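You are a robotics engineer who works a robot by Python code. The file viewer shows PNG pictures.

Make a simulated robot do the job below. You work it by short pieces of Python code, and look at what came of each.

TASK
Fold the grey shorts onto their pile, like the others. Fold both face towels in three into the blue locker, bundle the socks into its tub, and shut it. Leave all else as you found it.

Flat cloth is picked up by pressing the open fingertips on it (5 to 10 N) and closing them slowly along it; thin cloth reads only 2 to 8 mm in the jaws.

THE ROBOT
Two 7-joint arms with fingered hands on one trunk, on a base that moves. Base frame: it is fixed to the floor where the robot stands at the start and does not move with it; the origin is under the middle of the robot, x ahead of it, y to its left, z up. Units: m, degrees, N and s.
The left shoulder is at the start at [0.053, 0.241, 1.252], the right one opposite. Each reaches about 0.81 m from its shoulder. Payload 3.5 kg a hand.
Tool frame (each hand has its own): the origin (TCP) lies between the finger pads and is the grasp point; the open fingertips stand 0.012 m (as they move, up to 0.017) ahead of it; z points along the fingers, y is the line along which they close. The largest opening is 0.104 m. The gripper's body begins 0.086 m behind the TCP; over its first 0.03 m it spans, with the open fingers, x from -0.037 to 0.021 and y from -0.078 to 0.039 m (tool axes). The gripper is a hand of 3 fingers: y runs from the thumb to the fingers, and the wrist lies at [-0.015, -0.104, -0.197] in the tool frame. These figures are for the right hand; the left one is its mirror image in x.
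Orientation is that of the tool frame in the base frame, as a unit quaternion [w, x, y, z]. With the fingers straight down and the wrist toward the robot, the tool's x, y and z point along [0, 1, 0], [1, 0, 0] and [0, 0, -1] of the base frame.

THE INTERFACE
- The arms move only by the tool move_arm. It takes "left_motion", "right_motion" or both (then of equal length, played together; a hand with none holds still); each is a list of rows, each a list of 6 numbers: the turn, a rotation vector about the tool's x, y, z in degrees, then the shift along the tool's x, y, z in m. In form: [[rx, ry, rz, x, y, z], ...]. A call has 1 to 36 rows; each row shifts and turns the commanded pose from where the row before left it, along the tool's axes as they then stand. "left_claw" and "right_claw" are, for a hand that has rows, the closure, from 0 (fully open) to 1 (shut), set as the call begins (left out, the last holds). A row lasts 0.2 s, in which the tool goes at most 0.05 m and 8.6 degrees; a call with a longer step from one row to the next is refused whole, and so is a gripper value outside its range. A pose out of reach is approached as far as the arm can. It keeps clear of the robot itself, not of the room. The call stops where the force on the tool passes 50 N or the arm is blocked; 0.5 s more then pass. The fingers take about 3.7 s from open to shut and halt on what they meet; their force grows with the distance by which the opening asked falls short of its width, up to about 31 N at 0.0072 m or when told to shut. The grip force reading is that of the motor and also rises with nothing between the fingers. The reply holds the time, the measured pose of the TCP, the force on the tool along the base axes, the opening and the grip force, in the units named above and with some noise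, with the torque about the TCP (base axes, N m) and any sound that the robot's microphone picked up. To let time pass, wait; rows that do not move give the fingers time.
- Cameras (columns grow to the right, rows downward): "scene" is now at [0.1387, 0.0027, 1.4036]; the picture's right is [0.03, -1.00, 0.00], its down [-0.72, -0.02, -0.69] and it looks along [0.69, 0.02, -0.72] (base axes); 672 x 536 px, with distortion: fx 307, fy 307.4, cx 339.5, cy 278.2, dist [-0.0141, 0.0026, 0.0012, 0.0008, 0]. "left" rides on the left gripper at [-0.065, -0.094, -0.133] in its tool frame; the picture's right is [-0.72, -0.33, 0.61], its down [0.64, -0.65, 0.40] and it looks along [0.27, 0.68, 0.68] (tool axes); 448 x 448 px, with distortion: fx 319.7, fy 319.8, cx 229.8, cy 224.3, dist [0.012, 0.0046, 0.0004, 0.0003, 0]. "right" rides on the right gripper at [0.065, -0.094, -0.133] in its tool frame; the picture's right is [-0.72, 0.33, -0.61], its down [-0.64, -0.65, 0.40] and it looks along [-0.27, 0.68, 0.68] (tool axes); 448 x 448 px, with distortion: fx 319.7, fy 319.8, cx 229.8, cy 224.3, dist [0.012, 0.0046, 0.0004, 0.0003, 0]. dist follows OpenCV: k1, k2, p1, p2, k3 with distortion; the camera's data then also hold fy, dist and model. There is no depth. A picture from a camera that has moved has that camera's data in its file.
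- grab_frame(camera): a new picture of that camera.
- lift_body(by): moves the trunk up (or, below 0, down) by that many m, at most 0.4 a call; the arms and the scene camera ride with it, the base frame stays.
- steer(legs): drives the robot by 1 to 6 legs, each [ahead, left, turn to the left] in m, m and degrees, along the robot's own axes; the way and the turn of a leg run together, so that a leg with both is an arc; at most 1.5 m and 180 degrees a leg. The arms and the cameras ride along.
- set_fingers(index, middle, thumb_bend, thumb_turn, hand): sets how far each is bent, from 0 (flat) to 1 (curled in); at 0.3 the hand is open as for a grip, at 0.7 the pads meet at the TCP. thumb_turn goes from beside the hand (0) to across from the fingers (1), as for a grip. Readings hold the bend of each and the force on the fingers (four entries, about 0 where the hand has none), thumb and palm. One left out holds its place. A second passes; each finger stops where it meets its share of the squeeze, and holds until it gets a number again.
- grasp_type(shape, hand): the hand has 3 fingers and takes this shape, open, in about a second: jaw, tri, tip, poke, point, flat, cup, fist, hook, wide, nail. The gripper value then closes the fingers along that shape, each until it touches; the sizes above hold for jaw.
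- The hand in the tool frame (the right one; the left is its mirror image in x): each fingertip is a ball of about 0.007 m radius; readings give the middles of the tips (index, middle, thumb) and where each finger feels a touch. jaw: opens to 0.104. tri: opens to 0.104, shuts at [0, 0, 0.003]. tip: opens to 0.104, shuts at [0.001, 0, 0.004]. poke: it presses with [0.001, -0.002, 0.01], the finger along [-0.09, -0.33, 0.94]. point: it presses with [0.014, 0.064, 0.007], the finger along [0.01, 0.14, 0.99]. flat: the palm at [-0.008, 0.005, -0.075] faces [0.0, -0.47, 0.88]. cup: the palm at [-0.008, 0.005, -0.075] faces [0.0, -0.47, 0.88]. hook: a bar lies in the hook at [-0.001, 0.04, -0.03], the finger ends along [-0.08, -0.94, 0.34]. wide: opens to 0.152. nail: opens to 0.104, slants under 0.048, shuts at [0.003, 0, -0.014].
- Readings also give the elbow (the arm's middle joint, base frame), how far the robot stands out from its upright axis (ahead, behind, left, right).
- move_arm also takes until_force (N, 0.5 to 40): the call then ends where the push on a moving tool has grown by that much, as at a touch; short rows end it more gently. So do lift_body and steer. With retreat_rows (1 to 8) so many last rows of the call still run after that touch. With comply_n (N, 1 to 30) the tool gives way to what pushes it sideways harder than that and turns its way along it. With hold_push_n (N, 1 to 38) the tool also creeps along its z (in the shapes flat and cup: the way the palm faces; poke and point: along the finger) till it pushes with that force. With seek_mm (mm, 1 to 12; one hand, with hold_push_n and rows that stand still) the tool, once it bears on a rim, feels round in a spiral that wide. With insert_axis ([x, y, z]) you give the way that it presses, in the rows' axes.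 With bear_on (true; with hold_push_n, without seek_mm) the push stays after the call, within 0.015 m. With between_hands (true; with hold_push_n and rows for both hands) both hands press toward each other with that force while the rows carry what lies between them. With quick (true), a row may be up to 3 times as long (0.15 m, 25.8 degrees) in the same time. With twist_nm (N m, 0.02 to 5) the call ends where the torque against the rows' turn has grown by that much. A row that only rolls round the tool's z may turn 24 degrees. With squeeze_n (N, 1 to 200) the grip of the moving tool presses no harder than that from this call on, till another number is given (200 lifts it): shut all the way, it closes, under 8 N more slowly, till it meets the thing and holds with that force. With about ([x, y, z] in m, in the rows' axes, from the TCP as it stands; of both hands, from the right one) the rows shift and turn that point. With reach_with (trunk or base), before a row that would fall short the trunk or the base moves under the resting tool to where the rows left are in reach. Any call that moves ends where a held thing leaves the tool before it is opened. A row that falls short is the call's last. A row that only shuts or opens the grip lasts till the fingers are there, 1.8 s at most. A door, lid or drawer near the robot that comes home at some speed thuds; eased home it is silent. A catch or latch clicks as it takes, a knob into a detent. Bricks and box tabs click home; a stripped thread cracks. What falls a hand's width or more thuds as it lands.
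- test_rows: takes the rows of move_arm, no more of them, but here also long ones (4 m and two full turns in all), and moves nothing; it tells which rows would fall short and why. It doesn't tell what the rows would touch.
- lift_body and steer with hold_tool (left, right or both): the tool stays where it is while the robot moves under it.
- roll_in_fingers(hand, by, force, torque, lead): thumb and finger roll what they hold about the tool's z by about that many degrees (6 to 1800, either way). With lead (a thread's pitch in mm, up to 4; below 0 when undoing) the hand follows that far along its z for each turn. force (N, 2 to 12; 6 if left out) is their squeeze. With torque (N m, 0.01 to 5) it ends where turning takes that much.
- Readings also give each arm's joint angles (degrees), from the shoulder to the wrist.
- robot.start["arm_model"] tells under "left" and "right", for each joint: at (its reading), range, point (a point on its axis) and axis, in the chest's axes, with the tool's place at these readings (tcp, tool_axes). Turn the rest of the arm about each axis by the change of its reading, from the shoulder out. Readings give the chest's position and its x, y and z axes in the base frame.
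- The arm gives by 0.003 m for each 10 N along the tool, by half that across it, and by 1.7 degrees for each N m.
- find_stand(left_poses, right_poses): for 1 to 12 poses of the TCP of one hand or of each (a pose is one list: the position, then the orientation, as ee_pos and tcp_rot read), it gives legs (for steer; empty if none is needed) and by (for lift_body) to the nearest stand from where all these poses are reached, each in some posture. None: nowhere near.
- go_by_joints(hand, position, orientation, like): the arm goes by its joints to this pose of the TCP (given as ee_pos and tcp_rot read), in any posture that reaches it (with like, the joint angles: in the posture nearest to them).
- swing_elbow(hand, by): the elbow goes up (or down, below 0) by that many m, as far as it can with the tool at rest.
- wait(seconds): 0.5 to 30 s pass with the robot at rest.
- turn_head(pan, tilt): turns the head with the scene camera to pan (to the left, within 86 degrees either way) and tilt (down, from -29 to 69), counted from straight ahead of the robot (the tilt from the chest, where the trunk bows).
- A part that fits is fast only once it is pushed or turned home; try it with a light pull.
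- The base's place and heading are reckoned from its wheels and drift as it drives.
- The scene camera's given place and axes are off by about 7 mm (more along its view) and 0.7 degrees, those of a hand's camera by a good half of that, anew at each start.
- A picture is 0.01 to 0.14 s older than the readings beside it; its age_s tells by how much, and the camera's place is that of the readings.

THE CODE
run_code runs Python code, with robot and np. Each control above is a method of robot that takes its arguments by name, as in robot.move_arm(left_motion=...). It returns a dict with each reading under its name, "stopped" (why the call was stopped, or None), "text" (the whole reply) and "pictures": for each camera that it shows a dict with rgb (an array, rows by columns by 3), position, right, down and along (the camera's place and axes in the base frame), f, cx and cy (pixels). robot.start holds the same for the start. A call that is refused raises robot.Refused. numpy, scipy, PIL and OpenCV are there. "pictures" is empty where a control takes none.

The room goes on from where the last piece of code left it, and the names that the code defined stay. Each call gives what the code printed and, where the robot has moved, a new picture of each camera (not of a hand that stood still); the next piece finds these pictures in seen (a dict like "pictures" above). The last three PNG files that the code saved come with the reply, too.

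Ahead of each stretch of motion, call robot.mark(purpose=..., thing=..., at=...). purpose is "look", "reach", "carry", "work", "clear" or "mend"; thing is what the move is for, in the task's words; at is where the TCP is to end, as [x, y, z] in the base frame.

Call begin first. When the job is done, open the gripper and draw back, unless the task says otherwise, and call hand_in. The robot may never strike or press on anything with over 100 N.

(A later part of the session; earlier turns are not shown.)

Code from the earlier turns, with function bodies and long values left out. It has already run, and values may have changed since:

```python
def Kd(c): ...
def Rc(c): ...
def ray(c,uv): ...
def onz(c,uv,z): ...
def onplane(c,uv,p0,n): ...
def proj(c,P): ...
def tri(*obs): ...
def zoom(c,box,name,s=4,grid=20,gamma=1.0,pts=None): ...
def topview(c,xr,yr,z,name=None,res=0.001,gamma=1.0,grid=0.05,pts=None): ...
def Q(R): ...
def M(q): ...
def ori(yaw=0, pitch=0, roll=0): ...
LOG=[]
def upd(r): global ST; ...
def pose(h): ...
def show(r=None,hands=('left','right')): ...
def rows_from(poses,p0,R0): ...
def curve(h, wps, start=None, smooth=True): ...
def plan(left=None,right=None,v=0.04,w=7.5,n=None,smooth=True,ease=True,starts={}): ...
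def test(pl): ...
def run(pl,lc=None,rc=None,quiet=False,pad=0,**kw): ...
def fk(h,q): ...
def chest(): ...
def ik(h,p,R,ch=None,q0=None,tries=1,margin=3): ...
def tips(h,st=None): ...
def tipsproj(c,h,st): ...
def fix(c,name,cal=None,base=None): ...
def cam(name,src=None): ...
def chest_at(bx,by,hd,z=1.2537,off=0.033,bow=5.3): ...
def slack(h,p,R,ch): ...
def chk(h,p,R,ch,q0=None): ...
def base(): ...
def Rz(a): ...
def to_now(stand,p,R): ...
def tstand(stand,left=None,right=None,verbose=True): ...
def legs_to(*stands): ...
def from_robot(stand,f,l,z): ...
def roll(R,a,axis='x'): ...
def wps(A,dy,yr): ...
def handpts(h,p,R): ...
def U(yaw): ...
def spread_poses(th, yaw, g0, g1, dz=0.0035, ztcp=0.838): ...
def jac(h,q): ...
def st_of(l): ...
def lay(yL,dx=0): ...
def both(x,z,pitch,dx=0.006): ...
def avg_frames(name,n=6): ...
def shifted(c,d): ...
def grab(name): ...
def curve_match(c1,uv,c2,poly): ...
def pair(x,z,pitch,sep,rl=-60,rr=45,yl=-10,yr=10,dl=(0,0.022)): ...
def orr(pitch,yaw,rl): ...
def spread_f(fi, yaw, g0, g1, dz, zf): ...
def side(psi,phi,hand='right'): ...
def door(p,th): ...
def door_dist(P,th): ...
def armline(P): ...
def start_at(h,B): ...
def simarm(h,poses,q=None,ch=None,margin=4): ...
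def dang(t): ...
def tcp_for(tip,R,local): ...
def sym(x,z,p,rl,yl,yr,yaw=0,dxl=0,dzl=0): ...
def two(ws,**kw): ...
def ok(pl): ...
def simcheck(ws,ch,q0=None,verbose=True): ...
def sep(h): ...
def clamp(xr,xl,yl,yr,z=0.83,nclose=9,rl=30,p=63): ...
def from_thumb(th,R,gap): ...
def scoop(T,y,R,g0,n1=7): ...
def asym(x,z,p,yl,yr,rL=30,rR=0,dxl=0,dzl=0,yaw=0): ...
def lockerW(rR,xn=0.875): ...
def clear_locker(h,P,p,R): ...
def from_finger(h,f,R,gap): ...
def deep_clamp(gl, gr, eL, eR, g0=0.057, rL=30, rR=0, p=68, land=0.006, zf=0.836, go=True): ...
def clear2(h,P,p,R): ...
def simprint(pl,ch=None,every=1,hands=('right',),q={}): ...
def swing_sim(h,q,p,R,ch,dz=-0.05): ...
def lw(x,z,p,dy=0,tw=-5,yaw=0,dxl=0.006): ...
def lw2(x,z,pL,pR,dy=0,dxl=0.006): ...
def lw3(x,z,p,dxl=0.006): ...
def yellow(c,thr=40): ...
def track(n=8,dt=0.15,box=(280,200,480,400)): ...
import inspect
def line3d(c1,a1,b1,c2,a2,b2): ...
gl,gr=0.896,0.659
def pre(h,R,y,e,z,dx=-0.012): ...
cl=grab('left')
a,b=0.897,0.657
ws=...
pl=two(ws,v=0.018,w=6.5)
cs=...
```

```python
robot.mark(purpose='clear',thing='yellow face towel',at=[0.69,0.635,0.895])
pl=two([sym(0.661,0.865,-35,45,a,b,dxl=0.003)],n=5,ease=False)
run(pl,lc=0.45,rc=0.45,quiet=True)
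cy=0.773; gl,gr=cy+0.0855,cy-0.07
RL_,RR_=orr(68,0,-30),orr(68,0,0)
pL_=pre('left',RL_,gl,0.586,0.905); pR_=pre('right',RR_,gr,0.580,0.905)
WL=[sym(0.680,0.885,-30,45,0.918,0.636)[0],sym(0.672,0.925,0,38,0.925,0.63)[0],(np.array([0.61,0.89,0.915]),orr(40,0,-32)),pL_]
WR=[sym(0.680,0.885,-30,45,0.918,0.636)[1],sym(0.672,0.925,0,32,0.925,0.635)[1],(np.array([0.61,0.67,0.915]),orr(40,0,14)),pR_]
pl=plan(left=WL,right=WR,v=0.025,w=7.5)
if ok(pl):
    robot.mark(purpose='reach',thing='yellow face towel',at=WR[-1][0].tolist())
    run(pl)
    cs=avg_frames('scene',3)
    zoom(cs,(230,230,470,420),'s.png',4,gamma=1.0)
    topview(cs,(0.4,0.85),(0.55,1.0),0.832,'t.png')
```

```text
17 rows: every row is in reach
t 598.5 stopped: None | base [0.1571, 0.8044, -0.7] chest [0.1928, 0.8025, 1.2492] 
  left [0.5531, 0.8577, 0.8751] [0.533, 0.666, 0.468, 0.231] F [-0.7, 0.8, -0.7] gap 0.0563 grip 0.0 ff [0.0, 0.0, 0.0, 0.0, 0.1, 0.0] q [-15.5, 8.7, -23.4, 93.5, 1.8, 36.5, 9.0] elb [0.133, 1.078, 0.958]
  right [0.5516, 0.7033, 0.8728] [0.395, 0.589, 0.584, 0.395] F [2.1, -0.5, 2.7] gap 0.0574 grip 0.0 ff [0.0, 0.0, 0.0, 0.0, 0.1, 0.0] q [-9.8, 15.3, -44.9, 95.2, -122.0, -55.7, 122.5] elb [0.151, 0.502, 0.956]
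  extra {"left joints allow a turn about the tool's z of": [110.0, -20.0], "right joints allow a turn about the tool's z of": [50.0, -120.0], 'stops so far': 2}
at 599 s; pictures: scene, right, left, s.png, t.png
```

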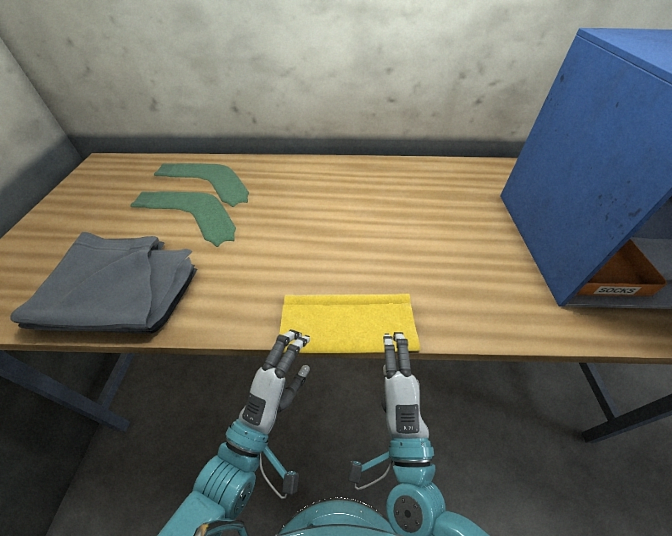

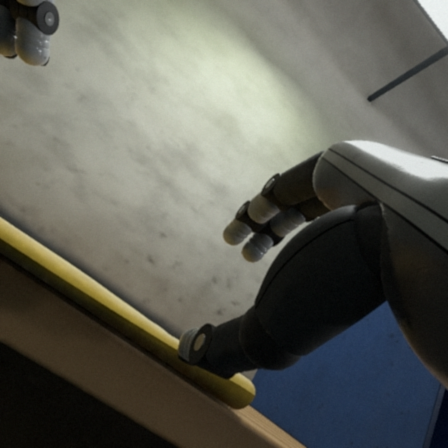

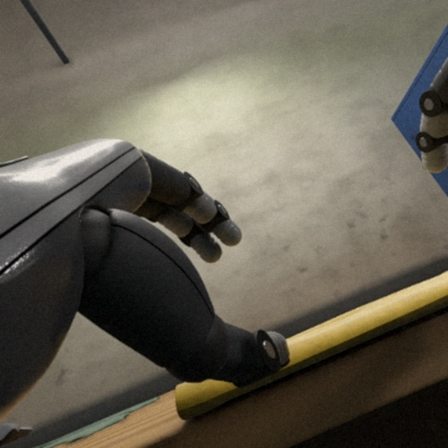

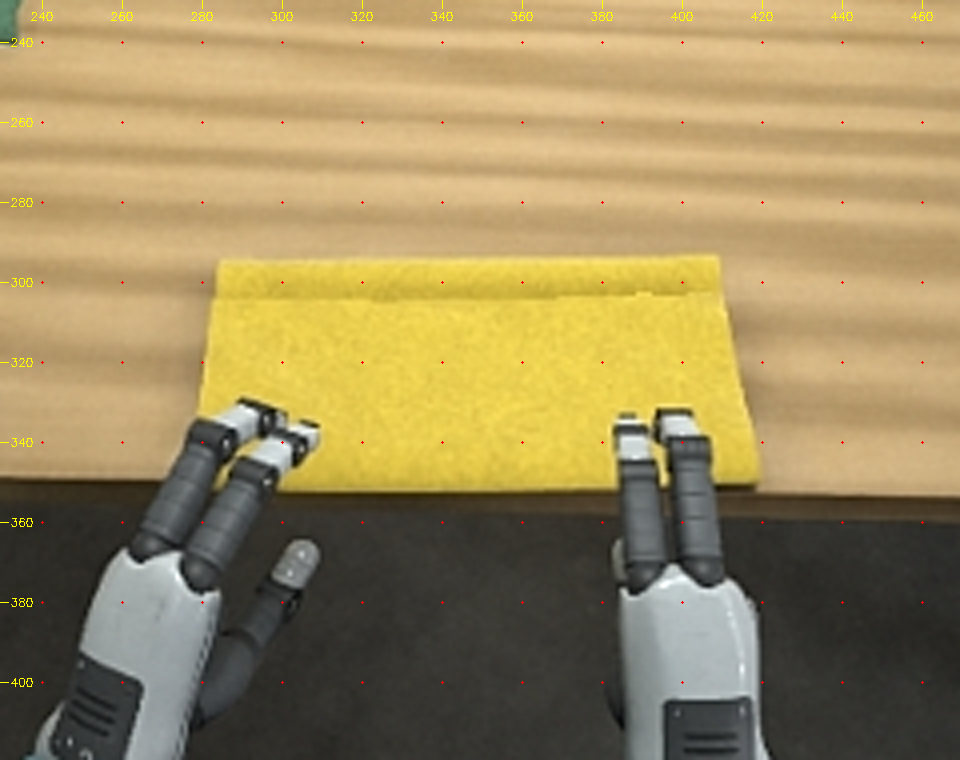

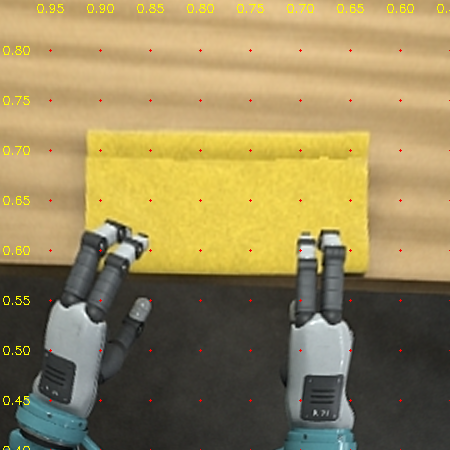

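```python
print(type(LOG),len(LOG)); 
for i,s in enumerate(LOG):
    s=s if isinstance(s,dict) else s[1]
    b_=s['robot x, y, heading']
    if 330<s['time']<450:
        print(i,s['time'],b_,round(s['chest position'][2],3),'L',np.round(s['left_ee_pos'],3).tolist(),np.round(s['left_joint angles']).astype(int).tolist(),s['left_finger_gap'],'R',np.round(s['right_ee_pos'],3).tolist(),np.round(s['right_joint angles']).astype(int).tolist(),s['right_elbow'])
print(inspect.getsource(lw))
```

```text
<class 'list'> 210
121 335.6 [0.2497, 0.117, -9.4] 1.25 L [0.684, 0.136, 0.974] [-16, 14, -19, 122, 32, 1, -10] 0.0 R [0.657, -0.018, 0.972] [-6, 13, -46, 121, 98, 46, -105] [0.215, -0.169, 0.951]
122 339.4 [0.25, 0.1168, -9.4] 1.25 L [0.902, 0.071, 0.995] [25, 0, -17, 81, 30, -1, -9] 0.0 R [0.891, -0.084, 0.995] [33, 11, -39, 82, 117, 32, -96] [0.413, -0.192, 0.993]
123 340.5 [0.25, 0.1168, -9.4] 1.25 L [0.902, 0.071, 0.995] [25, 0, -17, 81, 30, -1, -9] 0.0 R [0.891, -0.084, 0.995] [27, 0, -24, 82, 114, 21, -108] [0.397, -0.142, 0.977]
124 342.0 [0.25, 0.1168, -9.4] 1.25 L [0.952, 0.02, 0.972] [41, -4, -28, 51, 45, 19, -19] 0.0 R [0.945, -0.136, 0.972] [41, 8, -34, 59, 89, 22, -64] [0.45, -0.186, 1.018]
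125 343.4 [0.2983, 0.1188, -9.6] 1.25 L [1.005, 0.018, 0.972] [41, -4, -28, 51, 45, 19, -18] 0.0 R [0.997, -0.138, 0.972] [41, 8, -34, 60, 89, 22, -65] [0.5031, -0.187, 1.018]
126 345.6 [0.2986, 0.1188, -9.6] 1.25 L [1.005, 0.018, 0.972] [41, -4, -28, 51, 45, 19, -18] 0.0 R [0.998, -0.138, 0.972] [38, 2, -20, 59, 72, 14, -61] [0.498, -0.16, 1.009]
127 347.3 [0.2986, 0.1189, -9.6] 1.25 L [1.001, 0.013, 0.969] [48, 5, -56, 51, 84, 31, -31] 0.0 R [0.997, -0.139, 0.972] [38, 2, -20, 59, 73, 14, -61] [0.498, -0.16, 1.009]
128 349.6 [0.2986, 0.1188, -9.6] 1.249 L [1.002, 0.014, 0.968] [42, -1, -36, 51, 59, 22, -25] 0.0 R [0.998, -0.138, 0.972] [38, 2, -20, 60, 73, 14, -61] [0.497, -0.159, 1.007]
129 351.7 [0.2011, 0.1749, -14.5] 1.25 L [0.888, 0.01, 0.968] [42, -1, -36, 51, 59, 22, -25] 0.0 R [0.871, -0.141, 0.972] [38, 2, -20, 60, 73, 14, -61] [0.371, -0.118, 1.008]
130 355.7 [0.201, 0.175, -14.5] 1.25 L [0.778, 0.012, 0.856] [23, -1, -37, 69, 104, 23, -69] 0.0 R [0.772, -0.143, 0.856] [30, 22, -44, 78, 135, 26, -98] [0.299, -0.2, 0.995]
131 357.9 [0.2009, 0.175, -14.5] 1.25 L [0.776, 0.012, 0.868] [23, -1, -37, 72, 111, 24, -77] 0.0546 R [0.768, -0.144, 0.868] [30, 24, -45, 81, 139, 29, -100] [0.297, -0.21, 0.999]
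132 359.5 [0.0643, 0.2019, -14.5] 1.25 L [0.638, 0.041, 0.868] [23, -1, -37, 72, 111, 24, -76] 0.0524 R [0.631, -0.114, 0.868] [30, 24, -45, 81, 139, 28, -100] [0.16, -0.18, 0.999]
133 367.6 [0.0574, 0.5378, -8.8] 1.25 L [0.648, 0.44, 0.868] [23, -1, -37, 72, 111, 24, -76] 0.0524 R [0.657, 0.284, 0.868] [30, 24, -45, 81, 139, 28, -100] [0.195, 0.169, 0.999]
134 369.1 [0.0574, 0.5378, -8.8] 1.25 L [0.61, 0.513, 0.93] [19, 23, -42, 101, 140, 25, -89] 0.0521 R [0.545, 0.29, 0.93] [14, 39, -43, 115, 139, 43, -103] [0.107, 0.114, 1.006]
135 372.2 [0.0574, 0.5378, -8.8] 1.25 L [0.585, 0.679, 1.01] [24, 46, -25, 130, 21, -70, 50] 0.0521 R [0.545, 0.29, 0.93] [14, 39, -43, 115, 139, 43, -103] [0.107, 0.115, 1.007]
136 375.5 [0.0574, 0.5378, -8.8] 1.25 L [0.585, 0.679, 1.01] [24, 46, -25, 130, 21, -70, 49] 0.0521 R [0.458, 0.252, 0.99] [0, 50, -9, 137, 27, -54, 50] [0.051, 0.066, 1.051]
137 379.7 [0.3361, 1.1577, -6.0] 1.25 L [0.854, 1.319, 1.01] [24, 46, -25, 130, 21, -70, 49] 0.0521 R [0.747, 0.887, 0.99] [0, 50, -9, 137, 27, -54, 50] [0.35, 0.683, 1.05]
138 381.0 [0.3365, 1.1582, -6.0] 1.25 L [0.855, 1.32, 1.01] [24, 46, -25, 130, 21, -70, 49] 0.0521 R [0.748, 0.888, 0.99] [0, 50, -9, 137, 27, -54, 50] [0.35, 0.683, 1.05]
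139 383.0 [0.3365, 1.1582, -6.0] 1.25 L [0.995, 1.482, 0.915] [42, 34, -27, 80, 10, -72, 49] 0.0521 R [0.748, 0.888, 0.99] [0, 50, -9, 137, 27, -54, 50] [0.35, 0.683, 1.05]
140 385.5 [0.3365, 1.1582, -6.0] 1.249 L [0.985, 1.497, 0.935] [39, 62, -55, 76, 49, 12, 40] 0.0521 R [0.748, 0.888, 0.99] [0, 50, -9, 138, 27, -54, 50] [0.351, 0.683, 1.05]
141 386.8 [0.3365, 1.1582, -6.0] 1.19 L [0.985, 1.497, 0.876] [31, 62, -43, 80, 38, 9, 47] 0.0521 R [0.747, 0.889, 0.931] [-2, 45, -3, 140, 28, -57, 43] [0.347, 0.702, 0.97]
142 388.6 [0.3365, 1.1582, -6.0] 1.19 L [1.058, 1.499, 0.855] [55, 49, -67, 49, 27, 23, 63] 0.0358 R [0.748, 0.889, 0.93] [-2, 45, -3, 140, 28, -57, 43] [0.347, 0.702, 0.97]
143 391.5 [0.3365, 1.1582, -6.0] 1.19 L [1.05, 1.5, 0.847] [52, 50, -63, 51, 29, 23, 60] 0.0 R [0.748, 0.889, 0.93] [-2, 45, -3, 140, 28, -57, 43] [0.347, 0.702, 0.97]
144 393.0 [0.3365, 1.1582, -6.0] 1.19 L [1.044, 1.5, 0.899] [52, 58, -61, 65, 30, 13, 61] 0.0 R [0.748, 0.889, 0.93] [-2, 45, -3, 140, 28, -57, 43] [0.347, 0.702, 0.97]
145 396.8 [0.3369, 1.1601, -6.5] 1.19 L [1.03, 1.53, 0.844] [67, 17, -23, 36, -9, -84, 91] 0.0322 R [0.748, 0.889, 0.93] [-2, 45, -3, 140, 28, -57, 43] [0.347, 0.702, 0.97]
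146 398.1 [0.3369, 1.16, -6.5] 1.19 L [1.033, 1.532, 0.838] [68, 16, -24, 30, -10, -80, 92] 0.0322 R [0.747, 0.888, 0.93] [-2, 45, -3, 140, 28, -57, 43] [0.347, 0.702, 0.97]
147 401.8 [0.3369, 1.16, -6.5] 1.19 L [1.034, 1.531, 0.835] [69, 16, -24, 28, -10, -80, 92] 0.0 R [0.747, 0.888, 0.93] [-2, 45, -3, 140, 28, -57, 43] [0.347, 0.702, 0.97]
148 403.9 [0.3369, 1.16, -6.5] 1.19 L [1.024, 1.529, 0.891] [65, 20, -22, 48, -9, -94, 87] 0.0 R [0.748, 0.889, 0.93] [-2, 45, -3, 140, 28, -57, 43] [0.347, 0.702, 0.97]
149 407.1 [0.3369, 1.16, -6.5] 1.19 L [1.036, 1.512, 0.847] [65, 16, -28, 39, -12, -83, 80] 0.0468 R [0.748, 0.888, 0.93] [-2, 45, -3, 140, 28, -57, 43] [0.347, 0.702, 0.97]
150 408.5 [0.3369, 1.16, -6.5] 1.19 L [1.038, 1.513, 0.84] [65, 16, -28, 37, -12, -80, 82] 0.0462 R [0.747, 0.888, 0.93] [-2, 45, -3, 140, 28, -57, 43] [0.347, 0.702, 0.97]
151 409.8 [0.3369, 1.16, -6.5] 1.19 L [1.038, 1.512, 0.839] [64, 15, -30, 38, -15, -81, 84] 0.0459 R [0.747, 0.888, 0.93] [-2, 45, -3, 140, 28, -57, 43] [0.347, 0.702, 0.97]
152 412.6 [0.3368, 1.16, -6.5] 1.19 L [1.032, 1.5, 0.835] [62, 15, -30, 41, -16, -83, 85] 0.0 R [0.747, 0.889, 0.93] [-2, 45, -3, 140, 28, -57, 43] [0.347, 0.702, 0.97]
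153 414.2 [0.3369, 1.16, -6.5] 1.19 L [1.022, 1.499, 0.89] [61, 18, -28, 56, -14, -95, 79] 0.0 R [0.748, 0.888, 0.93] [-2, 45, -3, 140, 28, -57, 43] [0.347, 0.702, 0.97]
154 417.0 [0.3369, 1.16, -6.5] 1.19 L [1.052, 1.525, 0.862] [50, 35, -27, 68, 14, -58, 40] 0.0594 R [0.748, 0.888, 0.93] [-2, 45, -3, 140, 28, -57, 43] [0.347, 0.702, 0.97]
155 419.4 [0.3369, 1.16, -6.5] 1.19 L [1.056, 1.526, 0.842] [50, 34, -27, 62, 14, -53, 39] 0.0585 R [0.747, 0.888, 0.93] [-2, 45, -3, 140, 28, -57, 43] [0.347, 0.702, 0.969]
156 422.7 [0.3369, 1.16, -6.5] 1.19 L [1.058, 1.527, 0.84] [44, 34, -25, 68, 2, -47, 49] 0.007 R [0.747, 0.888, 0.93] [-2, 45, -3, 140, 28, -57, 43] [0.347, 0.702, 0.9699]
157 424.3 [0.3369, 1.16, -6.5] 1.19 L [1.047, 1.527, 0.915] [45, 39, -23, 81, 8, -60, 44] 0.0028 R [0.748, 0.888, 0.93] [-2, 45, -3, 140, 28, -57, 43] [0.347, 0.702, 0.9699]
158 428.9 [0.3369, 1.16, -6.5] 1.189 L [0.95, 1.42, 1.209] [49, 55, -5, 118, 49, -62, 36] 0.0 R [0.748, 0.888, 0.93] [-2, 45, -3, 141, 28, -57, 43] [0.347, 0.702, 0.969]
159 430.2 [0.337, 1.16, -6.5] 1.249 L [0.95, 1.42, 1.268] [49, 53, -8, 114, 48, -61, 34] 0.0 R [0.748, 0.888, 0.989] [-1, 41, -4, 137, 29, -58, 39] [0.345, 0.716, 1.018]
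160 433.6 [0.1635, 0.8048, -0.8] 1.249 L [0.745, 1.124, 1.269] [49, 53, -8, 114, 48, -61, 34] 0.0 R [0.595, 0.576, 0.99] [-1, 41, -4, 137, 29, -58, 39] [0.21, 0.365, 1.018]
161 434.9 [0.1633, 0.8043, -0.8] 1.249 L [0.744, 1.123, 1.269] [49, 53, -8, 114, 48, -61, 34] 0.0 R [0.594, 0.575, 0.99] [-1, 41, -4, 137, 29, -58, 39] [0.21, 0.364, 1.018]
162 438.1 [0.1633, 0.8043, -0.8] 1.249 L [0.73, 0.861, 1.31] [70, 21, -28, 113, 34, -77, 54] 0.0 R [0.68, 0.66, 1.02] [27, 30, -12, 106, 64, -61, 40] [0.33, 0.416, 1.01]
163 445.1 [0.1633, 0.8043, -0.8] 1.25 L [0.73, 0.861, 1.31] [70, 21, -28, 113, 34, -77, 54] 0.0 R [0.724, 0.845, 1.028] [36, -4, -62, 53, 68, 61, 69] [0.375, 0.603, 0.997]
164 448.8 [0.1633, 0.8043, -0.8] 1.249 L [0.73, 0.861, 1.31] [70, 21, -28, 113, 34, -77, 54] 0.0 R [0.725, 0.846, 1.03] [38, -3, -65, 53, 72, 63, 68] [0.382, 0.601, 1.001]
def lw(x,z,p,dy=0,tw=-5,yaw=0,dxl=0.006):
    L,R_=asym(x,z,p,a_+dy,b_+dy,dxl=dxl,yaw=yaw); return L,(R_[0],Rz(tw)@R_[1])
at 599 s; pictures: none, as the robot has not moved
```

```python
for i,s in enumerate(LOG):
    s=s if isinstance(s,dict) else s[1]
    b_=s['robot x, y, heading']
    if 110<=i<=122:
        print(i,s['time'],b_,round(s['chest position'][2],3),'L',np.round(s['left_ee_pos'],3).tolist(),np.round(s['left_joint angles']).astype(int).tolist(),s['left_finger_gap'],'R',np.round(s['right_ee_pos'],3).tolist(),np.round(s['right_joint angles']).astype(int).tolist(),s['right_elbow'], s['right_fingertips'])
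for h in ('left','right'): print([ (j['range']) for j in robot.start['arm_model'][h]['joints']] if 'joints' in robot.start['arm_model'][h] else robot.start['arm_model'][h])
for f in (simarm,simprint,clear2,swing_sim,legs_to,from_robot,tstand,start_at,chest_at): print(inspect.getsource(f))
```

```text
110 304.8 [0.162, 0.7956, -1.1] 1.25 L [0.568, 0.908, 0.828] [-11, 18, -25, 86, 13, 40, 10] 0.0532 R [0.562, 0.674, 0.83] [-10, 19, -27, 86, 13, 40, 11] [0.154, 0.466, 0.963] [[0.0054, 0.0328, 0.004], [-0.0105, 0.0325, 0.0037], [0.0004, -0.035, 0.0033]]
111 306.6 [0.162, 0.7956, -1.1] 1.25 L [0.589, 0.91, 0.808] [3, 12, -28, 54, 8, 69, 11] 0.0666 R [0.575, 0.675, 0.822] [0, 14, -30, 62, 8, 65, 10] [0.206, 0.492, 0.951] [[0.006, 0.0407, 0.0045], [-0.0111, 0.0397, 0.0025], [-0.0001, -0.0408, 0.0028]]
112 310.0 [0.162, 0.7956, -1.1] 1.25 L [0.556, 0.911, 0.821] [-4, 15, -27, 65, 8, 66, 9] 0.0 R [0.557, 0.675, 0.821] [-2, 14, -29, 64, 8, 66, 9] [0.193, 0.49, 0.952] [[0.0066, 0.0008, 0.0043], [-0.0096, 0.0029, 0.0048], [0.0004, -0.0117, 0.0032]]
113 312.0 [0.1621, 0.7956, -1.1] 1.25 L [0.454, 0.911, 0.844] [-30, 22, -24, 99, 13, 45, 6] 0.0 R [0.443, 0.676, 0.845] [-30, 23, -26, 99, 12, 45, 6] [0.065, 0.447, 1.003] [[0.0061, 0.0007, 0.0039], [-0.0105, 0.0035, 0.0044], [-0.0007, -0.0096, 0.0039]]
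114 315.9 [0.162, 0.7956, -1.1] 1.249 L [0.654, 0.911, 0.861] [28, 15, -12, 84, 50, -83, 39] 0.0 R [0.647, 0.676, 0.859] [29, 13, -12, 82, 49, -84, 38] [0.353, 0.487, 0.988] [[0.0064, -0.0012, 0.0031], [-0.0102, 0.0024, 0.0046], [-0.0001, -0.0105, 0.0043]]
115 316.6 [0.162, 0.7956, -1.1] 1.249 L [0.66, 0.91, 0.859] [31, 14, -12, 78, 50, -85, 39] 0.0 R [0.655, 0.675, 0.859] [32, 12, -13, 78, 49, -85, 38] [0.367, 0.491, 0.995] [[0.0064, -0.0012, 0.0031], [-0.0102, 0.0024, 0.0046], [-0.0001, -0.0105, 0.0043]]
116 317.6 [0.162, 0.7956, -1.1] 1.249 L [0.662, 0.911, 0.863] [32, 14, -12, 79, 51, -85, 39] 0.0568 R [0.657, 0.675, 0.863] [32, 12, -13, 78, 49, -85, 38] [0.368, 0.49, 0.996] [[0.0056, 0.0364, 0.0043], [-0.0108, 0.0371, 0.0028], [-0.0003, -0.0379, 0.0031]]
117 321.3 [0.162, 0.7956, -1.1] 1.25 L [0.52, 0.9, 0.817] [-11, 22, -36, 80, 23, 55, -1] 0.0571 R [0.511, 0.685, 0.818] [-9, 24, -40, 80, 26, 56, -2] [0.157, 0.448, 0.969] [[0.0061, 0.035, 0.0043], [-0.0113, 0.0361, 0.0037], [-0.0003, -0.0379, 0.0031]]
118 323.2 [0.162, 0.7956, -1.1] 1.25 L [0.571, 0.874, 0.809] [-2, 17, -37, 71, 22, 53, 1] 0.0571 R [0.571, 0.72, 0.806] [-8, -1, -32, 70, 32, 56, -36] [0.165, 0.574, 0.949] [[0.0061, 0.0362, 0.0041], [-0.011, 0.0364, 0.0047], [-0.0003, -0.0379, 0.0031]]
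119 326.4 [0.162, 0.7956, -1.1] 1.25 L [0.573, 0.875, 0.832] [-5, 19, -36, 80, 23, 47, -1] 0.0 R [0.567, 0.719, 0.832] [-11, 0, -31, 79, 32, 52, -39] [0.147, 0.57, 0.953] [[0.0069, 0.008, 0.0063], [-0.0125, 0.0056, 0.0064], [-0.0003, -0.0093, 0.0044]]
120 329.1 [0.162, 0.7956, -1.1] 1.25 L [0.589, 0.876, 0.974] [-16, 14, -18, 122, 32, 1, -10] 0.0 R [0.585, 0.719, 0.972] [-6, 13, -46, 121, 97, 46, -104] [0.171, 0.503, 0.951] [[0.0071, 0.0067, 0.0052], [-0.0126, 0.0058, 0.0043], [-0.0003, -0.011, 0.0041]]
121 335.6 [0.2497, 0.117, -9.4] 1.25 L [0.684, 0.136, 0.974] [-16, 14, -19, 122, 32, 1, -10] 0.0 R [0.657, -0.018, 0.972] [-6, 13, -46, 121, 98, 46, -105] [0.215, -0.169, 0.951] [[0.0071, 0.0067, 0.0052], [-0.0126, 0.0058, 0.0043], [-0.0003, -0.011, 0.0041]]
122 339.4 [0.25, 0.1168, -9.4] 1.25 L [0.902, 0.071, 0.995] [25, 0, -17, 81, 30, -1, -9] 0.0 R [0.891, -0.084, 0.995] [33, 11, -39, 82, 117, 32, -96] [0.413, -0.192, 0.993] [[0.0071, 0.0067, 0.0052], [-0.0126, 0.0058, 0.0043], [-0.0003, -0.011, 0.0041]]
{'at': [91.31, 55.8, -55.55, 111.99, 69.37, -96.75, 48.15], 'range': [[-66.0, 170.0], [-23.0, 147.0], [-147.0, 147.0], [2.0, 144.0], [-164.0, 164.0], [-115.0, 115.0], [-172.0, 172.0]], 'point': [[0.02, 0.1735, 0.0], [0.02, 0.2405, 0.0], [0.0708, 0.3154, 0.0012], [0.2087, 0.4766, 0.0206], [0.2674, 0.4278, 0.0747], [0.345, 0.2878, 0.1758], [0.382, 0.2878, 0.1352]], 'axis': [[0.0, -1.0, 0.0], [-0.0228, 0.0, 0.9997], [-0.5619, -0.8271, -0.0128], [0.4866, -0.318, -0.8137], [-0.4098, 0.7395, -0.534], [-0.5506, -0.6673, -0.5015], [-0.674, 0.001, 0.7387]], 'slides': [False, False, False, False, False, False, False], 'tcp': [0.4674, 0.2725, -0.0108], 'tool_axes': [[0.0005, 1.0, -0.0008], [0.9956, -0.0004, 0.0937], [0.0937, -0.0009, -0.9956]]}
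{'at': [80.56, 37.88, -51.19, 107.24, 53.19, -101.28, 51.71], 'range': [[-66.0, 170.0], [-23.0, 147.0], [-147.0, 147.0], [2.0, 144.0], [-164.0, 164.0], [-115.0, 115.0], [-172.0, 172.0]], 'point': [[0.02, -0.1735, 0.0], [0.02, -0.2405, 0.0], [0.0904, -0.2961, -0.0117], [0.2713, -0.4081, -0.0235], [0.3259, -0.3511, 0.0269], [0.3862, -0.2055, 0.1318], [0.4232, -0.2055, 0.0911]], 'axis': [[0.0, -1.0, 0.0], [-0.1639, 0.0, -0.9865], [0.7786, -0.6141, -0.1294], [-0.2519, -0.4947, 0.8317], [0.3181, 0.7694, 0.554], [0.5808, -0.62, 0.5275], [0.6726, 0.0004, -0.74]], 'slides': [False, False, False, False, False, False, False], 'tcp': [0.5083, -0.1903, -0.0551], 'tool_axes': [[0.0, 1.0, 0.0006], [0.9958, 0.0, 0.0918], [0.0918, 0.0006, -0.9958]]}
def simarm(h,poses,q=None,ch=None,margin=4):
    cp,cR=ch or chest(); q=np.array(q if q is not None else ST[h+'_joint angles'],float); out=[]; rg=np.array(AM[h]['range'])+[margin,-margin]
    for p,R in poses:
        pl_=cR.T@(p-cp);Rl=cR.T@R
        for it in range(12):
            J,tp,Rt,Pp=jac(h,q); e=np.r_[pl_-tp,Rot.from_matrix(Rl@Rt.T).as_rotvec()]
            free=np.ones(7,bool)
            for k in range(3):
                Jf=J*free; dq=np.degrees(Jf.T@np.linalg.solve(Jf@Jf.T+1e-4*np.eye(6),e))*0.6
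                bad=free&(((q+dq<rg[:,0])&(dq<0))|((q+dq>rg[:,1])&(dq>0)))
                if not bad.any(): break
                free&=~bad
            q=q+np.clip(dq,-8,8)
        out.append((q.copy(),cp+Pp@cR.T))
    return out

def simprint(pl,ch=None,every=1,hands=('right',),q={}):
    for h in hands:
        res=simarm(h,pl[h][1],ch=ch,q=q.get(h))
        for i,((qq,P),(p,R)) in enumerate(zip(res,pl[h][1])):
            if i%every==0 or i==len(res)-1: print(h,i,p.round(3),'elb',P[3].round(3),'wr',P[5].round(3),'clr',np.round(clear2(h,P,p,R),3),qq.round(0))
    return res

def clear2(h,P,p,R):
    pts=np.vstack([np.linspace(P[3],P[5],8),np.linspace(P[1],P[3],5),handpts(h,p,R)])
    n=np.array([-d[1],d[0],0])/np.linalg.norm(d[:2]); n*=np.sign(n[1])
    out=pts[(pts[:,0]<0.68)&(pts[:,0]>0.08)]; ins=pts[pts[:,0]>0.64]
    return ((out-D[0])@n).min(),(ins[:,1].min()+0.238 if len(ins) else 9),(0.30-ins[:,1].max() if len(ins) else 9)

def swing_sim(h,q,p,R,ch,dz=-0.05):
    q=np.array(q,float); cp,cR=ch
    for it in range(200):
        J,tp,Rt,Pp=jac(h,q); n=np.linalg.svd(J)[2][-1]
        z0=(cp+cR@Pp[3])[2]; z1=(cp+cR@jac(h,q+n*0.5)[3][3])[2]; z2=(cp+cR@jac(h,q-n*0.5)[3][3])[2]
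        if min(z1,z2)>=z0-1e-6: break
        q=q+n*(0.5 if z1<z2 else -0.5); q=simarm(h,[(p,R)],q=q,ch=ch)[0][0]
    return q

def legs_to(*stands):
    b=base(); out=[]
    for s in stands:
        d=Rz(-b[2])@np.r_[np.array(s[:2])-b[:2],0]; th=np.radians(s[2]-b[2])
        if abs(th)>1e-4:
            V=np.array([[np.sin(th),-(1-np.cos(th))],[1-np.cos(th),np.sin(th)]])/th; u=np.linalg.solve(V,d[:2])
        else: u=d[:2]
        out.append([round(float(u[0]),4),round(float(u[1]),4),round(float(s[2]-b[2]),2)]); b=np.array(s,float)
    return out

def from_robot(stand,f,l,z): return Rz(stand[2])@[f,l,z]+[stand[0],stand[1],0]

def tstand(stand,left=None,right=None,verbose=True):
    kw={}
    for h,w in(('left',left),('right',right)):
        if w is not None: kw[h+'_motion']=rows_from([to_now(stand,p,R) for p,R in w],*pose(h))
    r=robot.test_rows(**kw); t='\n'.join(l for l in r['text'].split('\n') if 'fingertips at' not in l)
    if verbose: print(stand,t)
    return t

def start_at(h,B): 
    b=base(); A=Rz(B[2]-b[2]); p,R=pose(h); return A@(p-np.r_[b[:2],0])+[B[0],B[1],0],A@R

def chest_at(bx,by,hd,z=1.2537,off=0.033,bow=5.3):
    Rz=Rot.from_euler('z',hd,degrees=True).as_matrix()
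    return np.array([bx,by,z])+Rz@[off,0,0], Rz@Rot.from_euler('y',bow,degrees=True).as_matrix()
at 599 s; pictures: none, as the robot has not moved
```

```python
def drag_clamp(spec,g0=0.057,p0=50,p1=64,zf=0.836,nd=6,go=True,yaw=0):
    # spec: hand -> (y, roll, x_land, x_end)
    out={}
    for h,(y,rl,xl_,xe_) in spec.items():
        Rp=lambda p: orr(p,0,rl)
        yy=y+(Rp(p1)@[0.011 if h=='left' else -0.011,0,0.004])[1]
        w=[(from_finger(h,[xl_-0.012,yy,0.868],Rp(p0+4),g0),Rp(p0+4)),(from_finger(h,[xl_,yy,0.85],Rp(p0),g0),Rp(p0)),(from_finger(h,[xl_,yy,zf+0.001],Rp(p0),g0),Rp(p0))]
        n=int(np.ceil(g0/0.0056)); S=[]
        for i in range(1,n+1):
            u=min(i/nd,1)*0.85+0.15*i/n; R=Rp(p0+(p1-p0)*min(i/nd,1))
            S.append((from_finger(h,[xl_*(1-u)+xe_*u,yy,zf-0.001*u],R,max(g0-0.0056*i,0)),R))
        out[h]=(w,S)
        print(h,'thumb',np.array([q+R@[0,-(max(g0-0.0056*(i+1),0)/2+0.0075),0.003] for i,(q,R) in enumerate(S)])[::2,[0,2]].round(3).tolist(),'land thumb',(w[-1][0]+w[-1][1]@[0,-(g0/2+0.0075),0.003]).round(3),'end',S[-1][0].round(3))
    pl=plan(**{h:out[h][0] for h in out},v=0.018,w=6)
    if not ok(pl) or not go: return
    run(pl)
    pl={h:(rows_from(out[h][1],*pose(h)),out[h][1]) for h in out}
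    run(pl,pad=3,**{h[0]+'c':1 for h in out})
    for h in out: print(sep(h),tips(h).round(3))
cl=grab('left');cr=grab('right')
print(tri((cs,(277.5,352)),(cl,(177,410))),tri((cs,(419.5,350)),(cr,(255,400))))
spec={'left':(gl,-30,0.607,0.577),'right':(gr,0,0.605,0.572)}
drag_clamp(spec,go=False)
```

```text
(array([0.5812, 0.9134, 0.8291]), [[0.3, -0.1], [-1.1, 0.4]]) (array([0.5775, 0.6329, 0.8327]), [[0.5, 0.3], [-1.5, -1.2]])
left thumb [[0.557, 0.787], [0.558, 0.793], [0.557, 0.8], [0.559, 0.808], [0.563, 0.818], [0.565, 0.824]] land thumb [0.556 0.857 0.786] end [0.566 0.858 0.832]
right thumb [[0.559, 0.784], [0.559, 0.79], [0.558, 0.797], [0.559, 0.806], [0.563, 0.816], [0.565, 0.822]] land thumb [0.558 0.703 0.782] end [0.565 0.703 0.83 ]
6 rows: every row is in reach
at 599 s; pictures: scene
```

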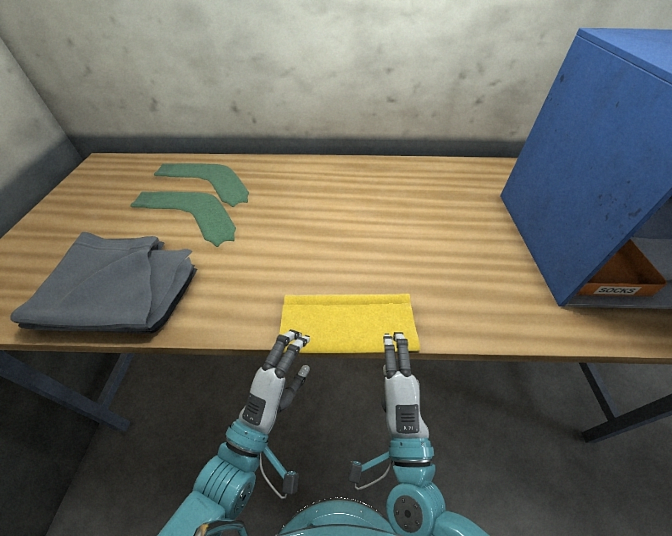

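```python
spec={'left':(gl,-30,0.610,0.581),'right':(gr,0,0.607,0.574)}
robot.mark(purpose='reach',thing='yellow face towel',at=[0.567,gr,0.83])
drag_clamp(spec,nd=7)
cs=avg_frames('scene',3)
zoom(cs,(230,230,470,420),'s.png',4,gamma=1.0)
topview(cs,(0.4,0.85),(0.55,1.0),0.832,'t.png')
```

```text
left thumb [[0.56, 0.787], [0.562, 0.793], [0.563, 0.8], [0.562, 0.808], [0.567, 0.818], [0.569, 0.824]] land thumb [0.559 0.857 0.786] end [0.57  0.858 0.832]
right thumb [[0.561, 0.784], [0.562, 0.79], [0.562, 0.798], [0.561, 0.806], [0.565, 0.816], [0.567, 0.822]] land thumb [0.56  0.703 0.782] end [0.567 0.703 0.83 ]
6 rows: every row is in reach
t 600.2 stopped: None | base [0.1571, 0.8044, -0.7] chest [0.1924, 0.8025, 1.2497] 
  left [0.5801, 0.8586, 0.8156] [0.457, 0.696, 0.54, 0.123] F [-0.6, 0.3, 0.2] gap 0.0566 grip 0.1 ff [0.0, 0.1, 0.0, 0.1, 0.1, 0.0] q [-11.0, 9.0, -23.5, 90.5, 6.0, 19.3, 14.5] elb [0.156, 1.079, 0.953]
  right [0.5809, 0.703, 0.8121] [0.3, 0.639, 0.641, 0.3] F [1.2, -0.9, 3.5] gap 0.0577 grip 0.1 ff [0.0, 0.0, 0.1, 0.0, 0.0, 0.1] q [-6.7, 13.4, -41.7, 94.2, -99.1, -43.2, 107.1] elb [0.167, 0.511, 0.952]
  extra {"left joints allow a turn about the tool's z of": [140.0, -20.0], "right joints allow a turn about the tool's z of": [30.0, -300.0], 'stops so far': 2}
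t 603.5 stopped: None | base [0.1571, 0.8044, -0.7] chest [0.1922, 0.8026, 1.2496] 
  left [0.5688, 0.8586, 0.8323] [0.515, 0.678, 0.482, 0.206] F [-1.8, 0.1, 0.7] gap 0.0 grip 30.9 ff [0.1, 0.0, 0.0, 0.0, 0.0, 0.0] q [-10.5, 8.2, -24.1, 83.6, 2.9, 37.8, 10.9] elb [0.158, 1.075, 0.952]
  right [0.5661, 0.7036, 0.8302] [0.376, 0.599, 0.601, 0.373] F [0.4, 0.6, 4.6] gap 0.0 grip 31.0 ff [0.0, 0.1, 0.0, 0.0, 0.0, 0.0] q [-3.8, 15.8, -49.3, 86.3, -115.8, -58.1, 123.9] elb [0.18, 0.501, 0.952]
  extra {'left_mean force': [-1.62, -0.12, 0.84], 'right_mean force': [0.91, 0.39, 4.89], "left joints allow a turn about the tool's z of": [120.0, -20.0], "right joints allow a turn about the tool's z of": [50.0, -130.0], 'stops so far': 2}
[0.0169 0.0202] [[0.571 0.852 0.834]
 [0.58  0.865 0.833]
 [0.566 0.859 0.819]]
[0.018  0.0207] [[0.573 0.71  0.833]
 [0.574 0.696 0.833]
 [0.565 0.705 0.817]]
at 603 s; pictures: scene, right, left, s.png, t.png
```

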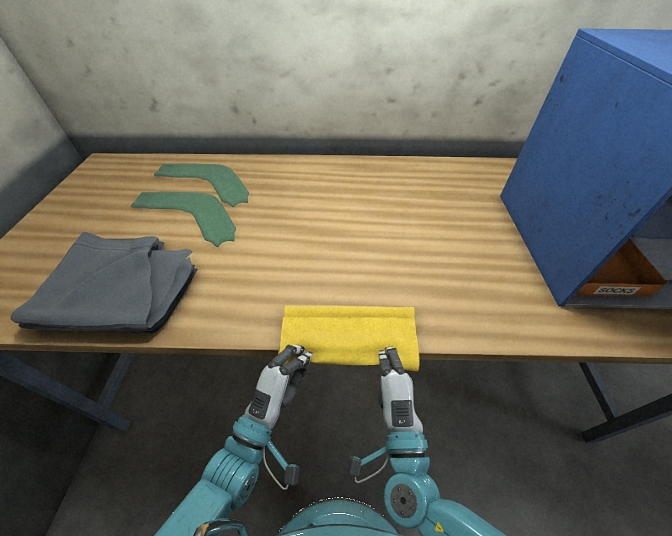

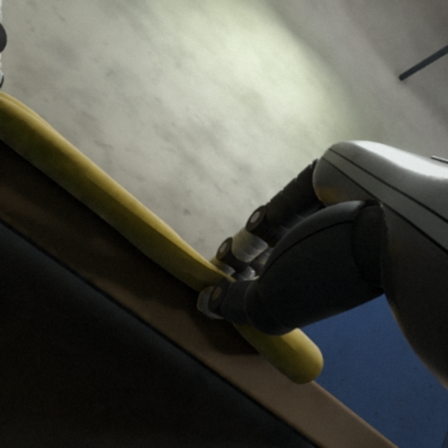

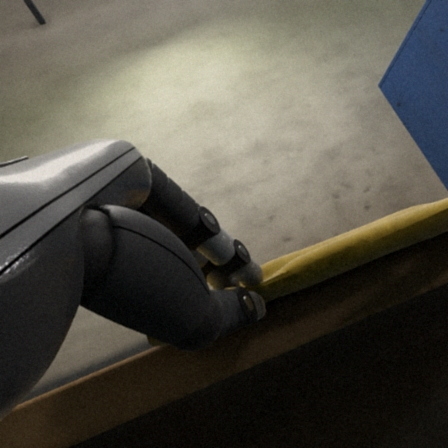

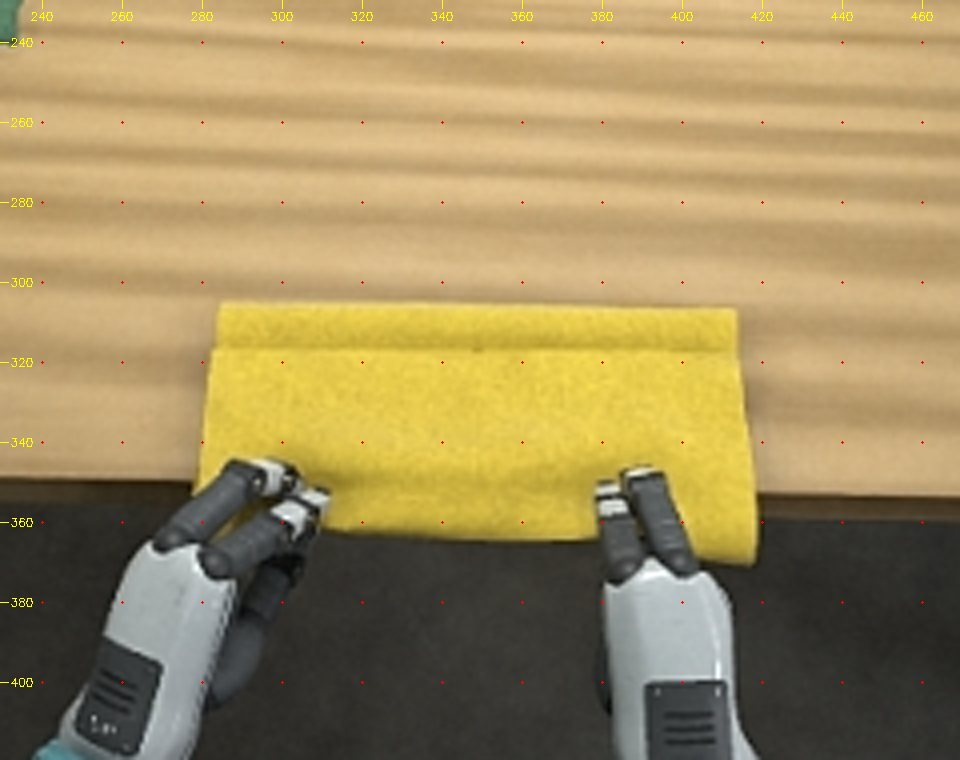

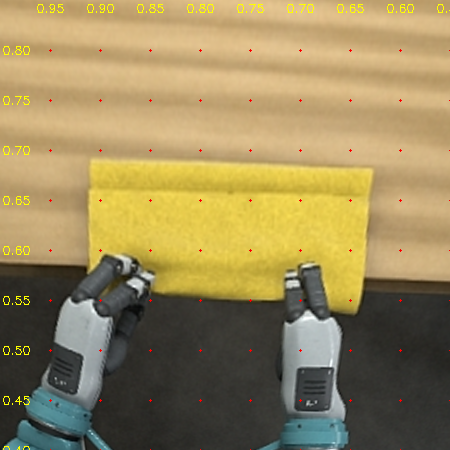

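```python
ws=[asym(0.582,0.875,62,gl,gr,dxl=0.003),asym(0.590,0.93,60,gl,gr,dxl=0.003),asym(0.585,0.975,58,gl,gr,dxl=0.004)]
pl=two(ws,v=0.016,w=5)
if ok(pl):
    robot.mark(purpose='carry',thing='yellow face towel',at=ws[-1][1][0].tolist())
    run(pl,pad=1)
    cs=avg_frames('scene',3)
    zoom(cs,(230,200,470,420),'s.png',4,gamma=1.0)
    print(sep('left'),sep('right'))
```

```text
11 rows: every row is in reach
t 606.0 stopped: None | base [0.1571, 0.8044, -0.7] chest [0.1929, 0.8025, 1.2487] 
  left [0.5896, 0.8579, 0.974] [0.491, 0.687, 0.508, 0.171] F [-0.5, -0.8, -1.9] gap 0.0 grip 31.5 ff [0.1, 0.0, 0.1, 0.1, 0.0, 0.1] q [-14.3, 9.3, -21.1, 120.9, 5.0, -1.0, 11.7] elb [0.14, 1.082, 0.956]
  right [0.5856, 0.7018, 0.9738] [0.341, 0.619, 0.619, 0.343] F [2.1, 0.8, 1.3] gap 0.0 grip 30.9 ff [0.0, 0.0, 0.0, 0.1, 0.0, 0.0] q [-11.8, 11.8, -36.7, 123.9, -82.2, -37.7, 75.1] elb [0.143, 0.518, 0.955]
  extra {"left joints allow a turn about the tool's z of": [140.0, -10.0], "right joints allow a turn about the tool's z of": [20.0, -300.0], 'stops so far': 2}
[0.0169 0.0192] [0.0189 0.0205]
at 606 s; pictures: scene, right, left, s.png
```

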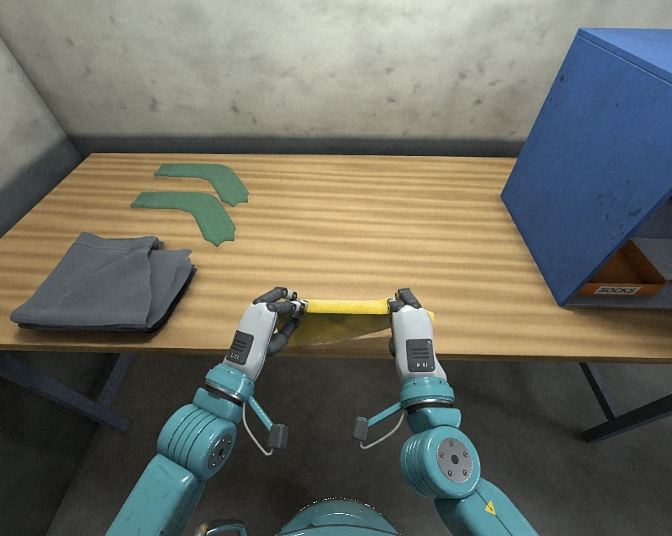

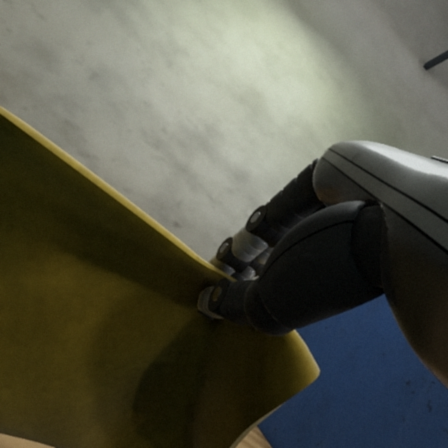

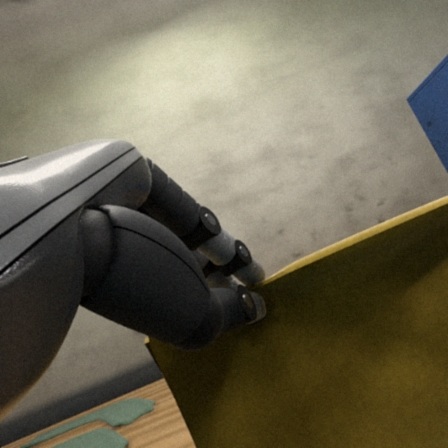

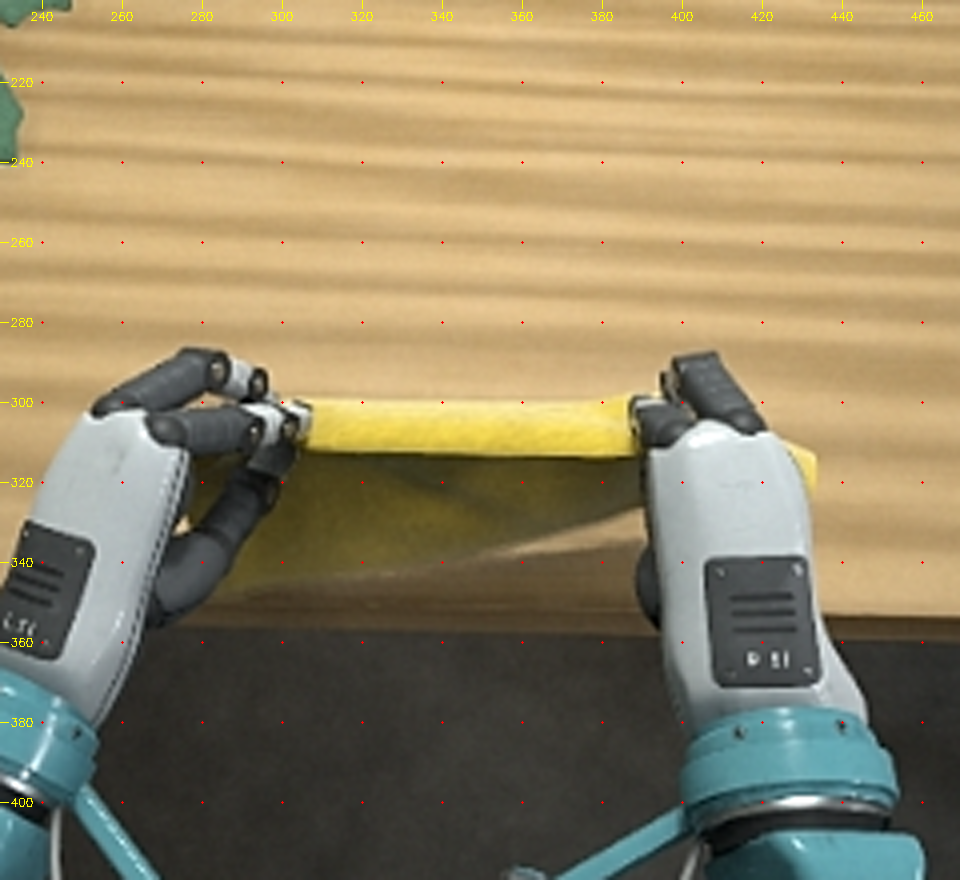

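```python
cr=avg_frames('right',4);cl=avg_frames('left',4)
zoom(cr,(0,280,340,448),'r.png',3,gamma=0.5)
zoom(cl,(100,280,448,448),'l.png',3,gamma=0.5)
poly=np.array([(288,348),(300,346),(320,343),(340,340),(360,335),(375,330),(390,325)],float)
for uv in [(2,433),(20,436),(38,443)]:
    try: print(curve_match(cr,uv,cs,poly))
    except Exception as e: print(e)
```

```text
(array([0.6074, 0.7392, 0.8512]), array([366., 333.]), [[-0.0, -0.0], [0.0, 0.0]])
(array([0.6099, 0.7309, 0.8519]), array([370., 332.]), [[0.1, 0.0], [-0.0, -0.0]])
(array([0.6148, 0.7201, 0.8499]), array([375., 330.]), [[0.2, 0.2], [-0.1, -0.0]])
at 608 s; pictures: r.png, l.png
```

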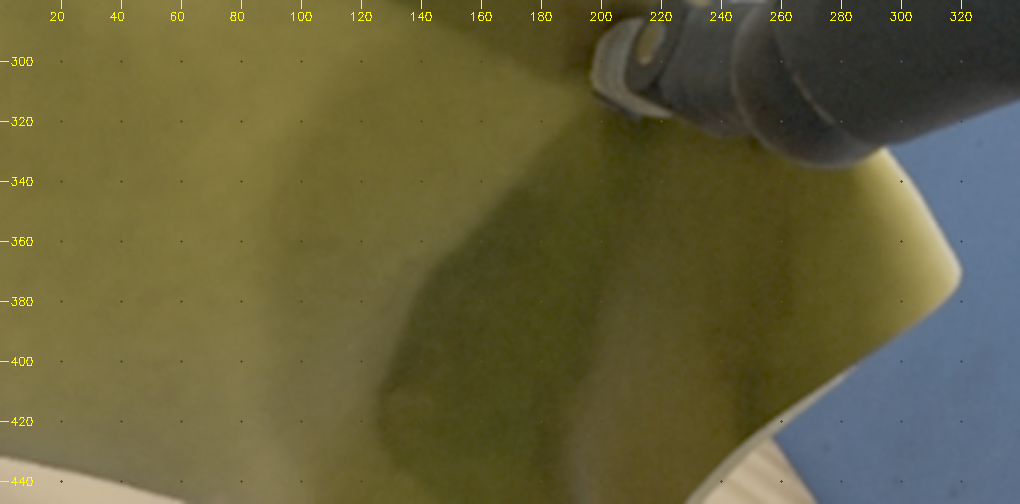

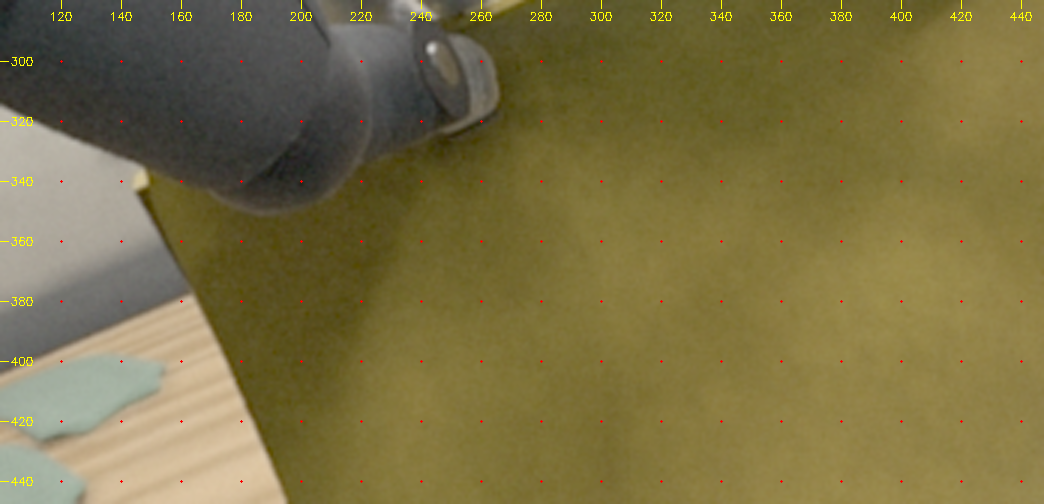

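```python
robot.mark(purpose='carry',thing='yellow face towel',at=[0.60,-0.02,0.974])
lg=legs_to((0.16,0.29,-9),(0.20,0.175,-14.5)); print(lg)
r=upd(robot.steer(legs=lg)); show(r)
cs=avg_frames('scene',4)
zoom(cs,(120,20,560,400),'s.png',2,gamma=0.7)
print(sep('left'),sep('right'))
```

```text
[[0.0464, -0.5128, -8.3], [0.0626, -0.1045, -5.5]]
t 612.1 stopped: None | base [0.1995, 0.1765, -14.4] chest [0.2309, 0.1697, 1.2487] 
  left [0.6298, 0.1298, 0.9744] [0.508, 0.742, 0.423, 0.111] F [-0.9, 0.0, -1.6] gap 0.0 grip 30.4 ff [0.0, 0.1, 0.0, 0.1, 0.0, 0.0] q [-14.2, 9.3, -21.1, 120.9, 5.0, -0.9, 11.7] elb [0.246, 0.453, 0.956]
  right [0.5892, -0.0205, 0.9741] [0.38, 0.688, 0.54, 0.301] F [2.0, -0.4, 1.9] gap 0.0 grip 31.1 ff [0.0, 0.0, 0.1, 0.0, 0.1, 0.0] q [-11.7, 11.7, -36.8, 123.8, -82.5, -37.8, 75.2] elb [0.115, -0.095, 0.955]
  extra {'stops so far': 2}
[0.0181 0.0209] [0.0189 0.0205]
at 613 s; pictures: scene, right, left, s.png
```

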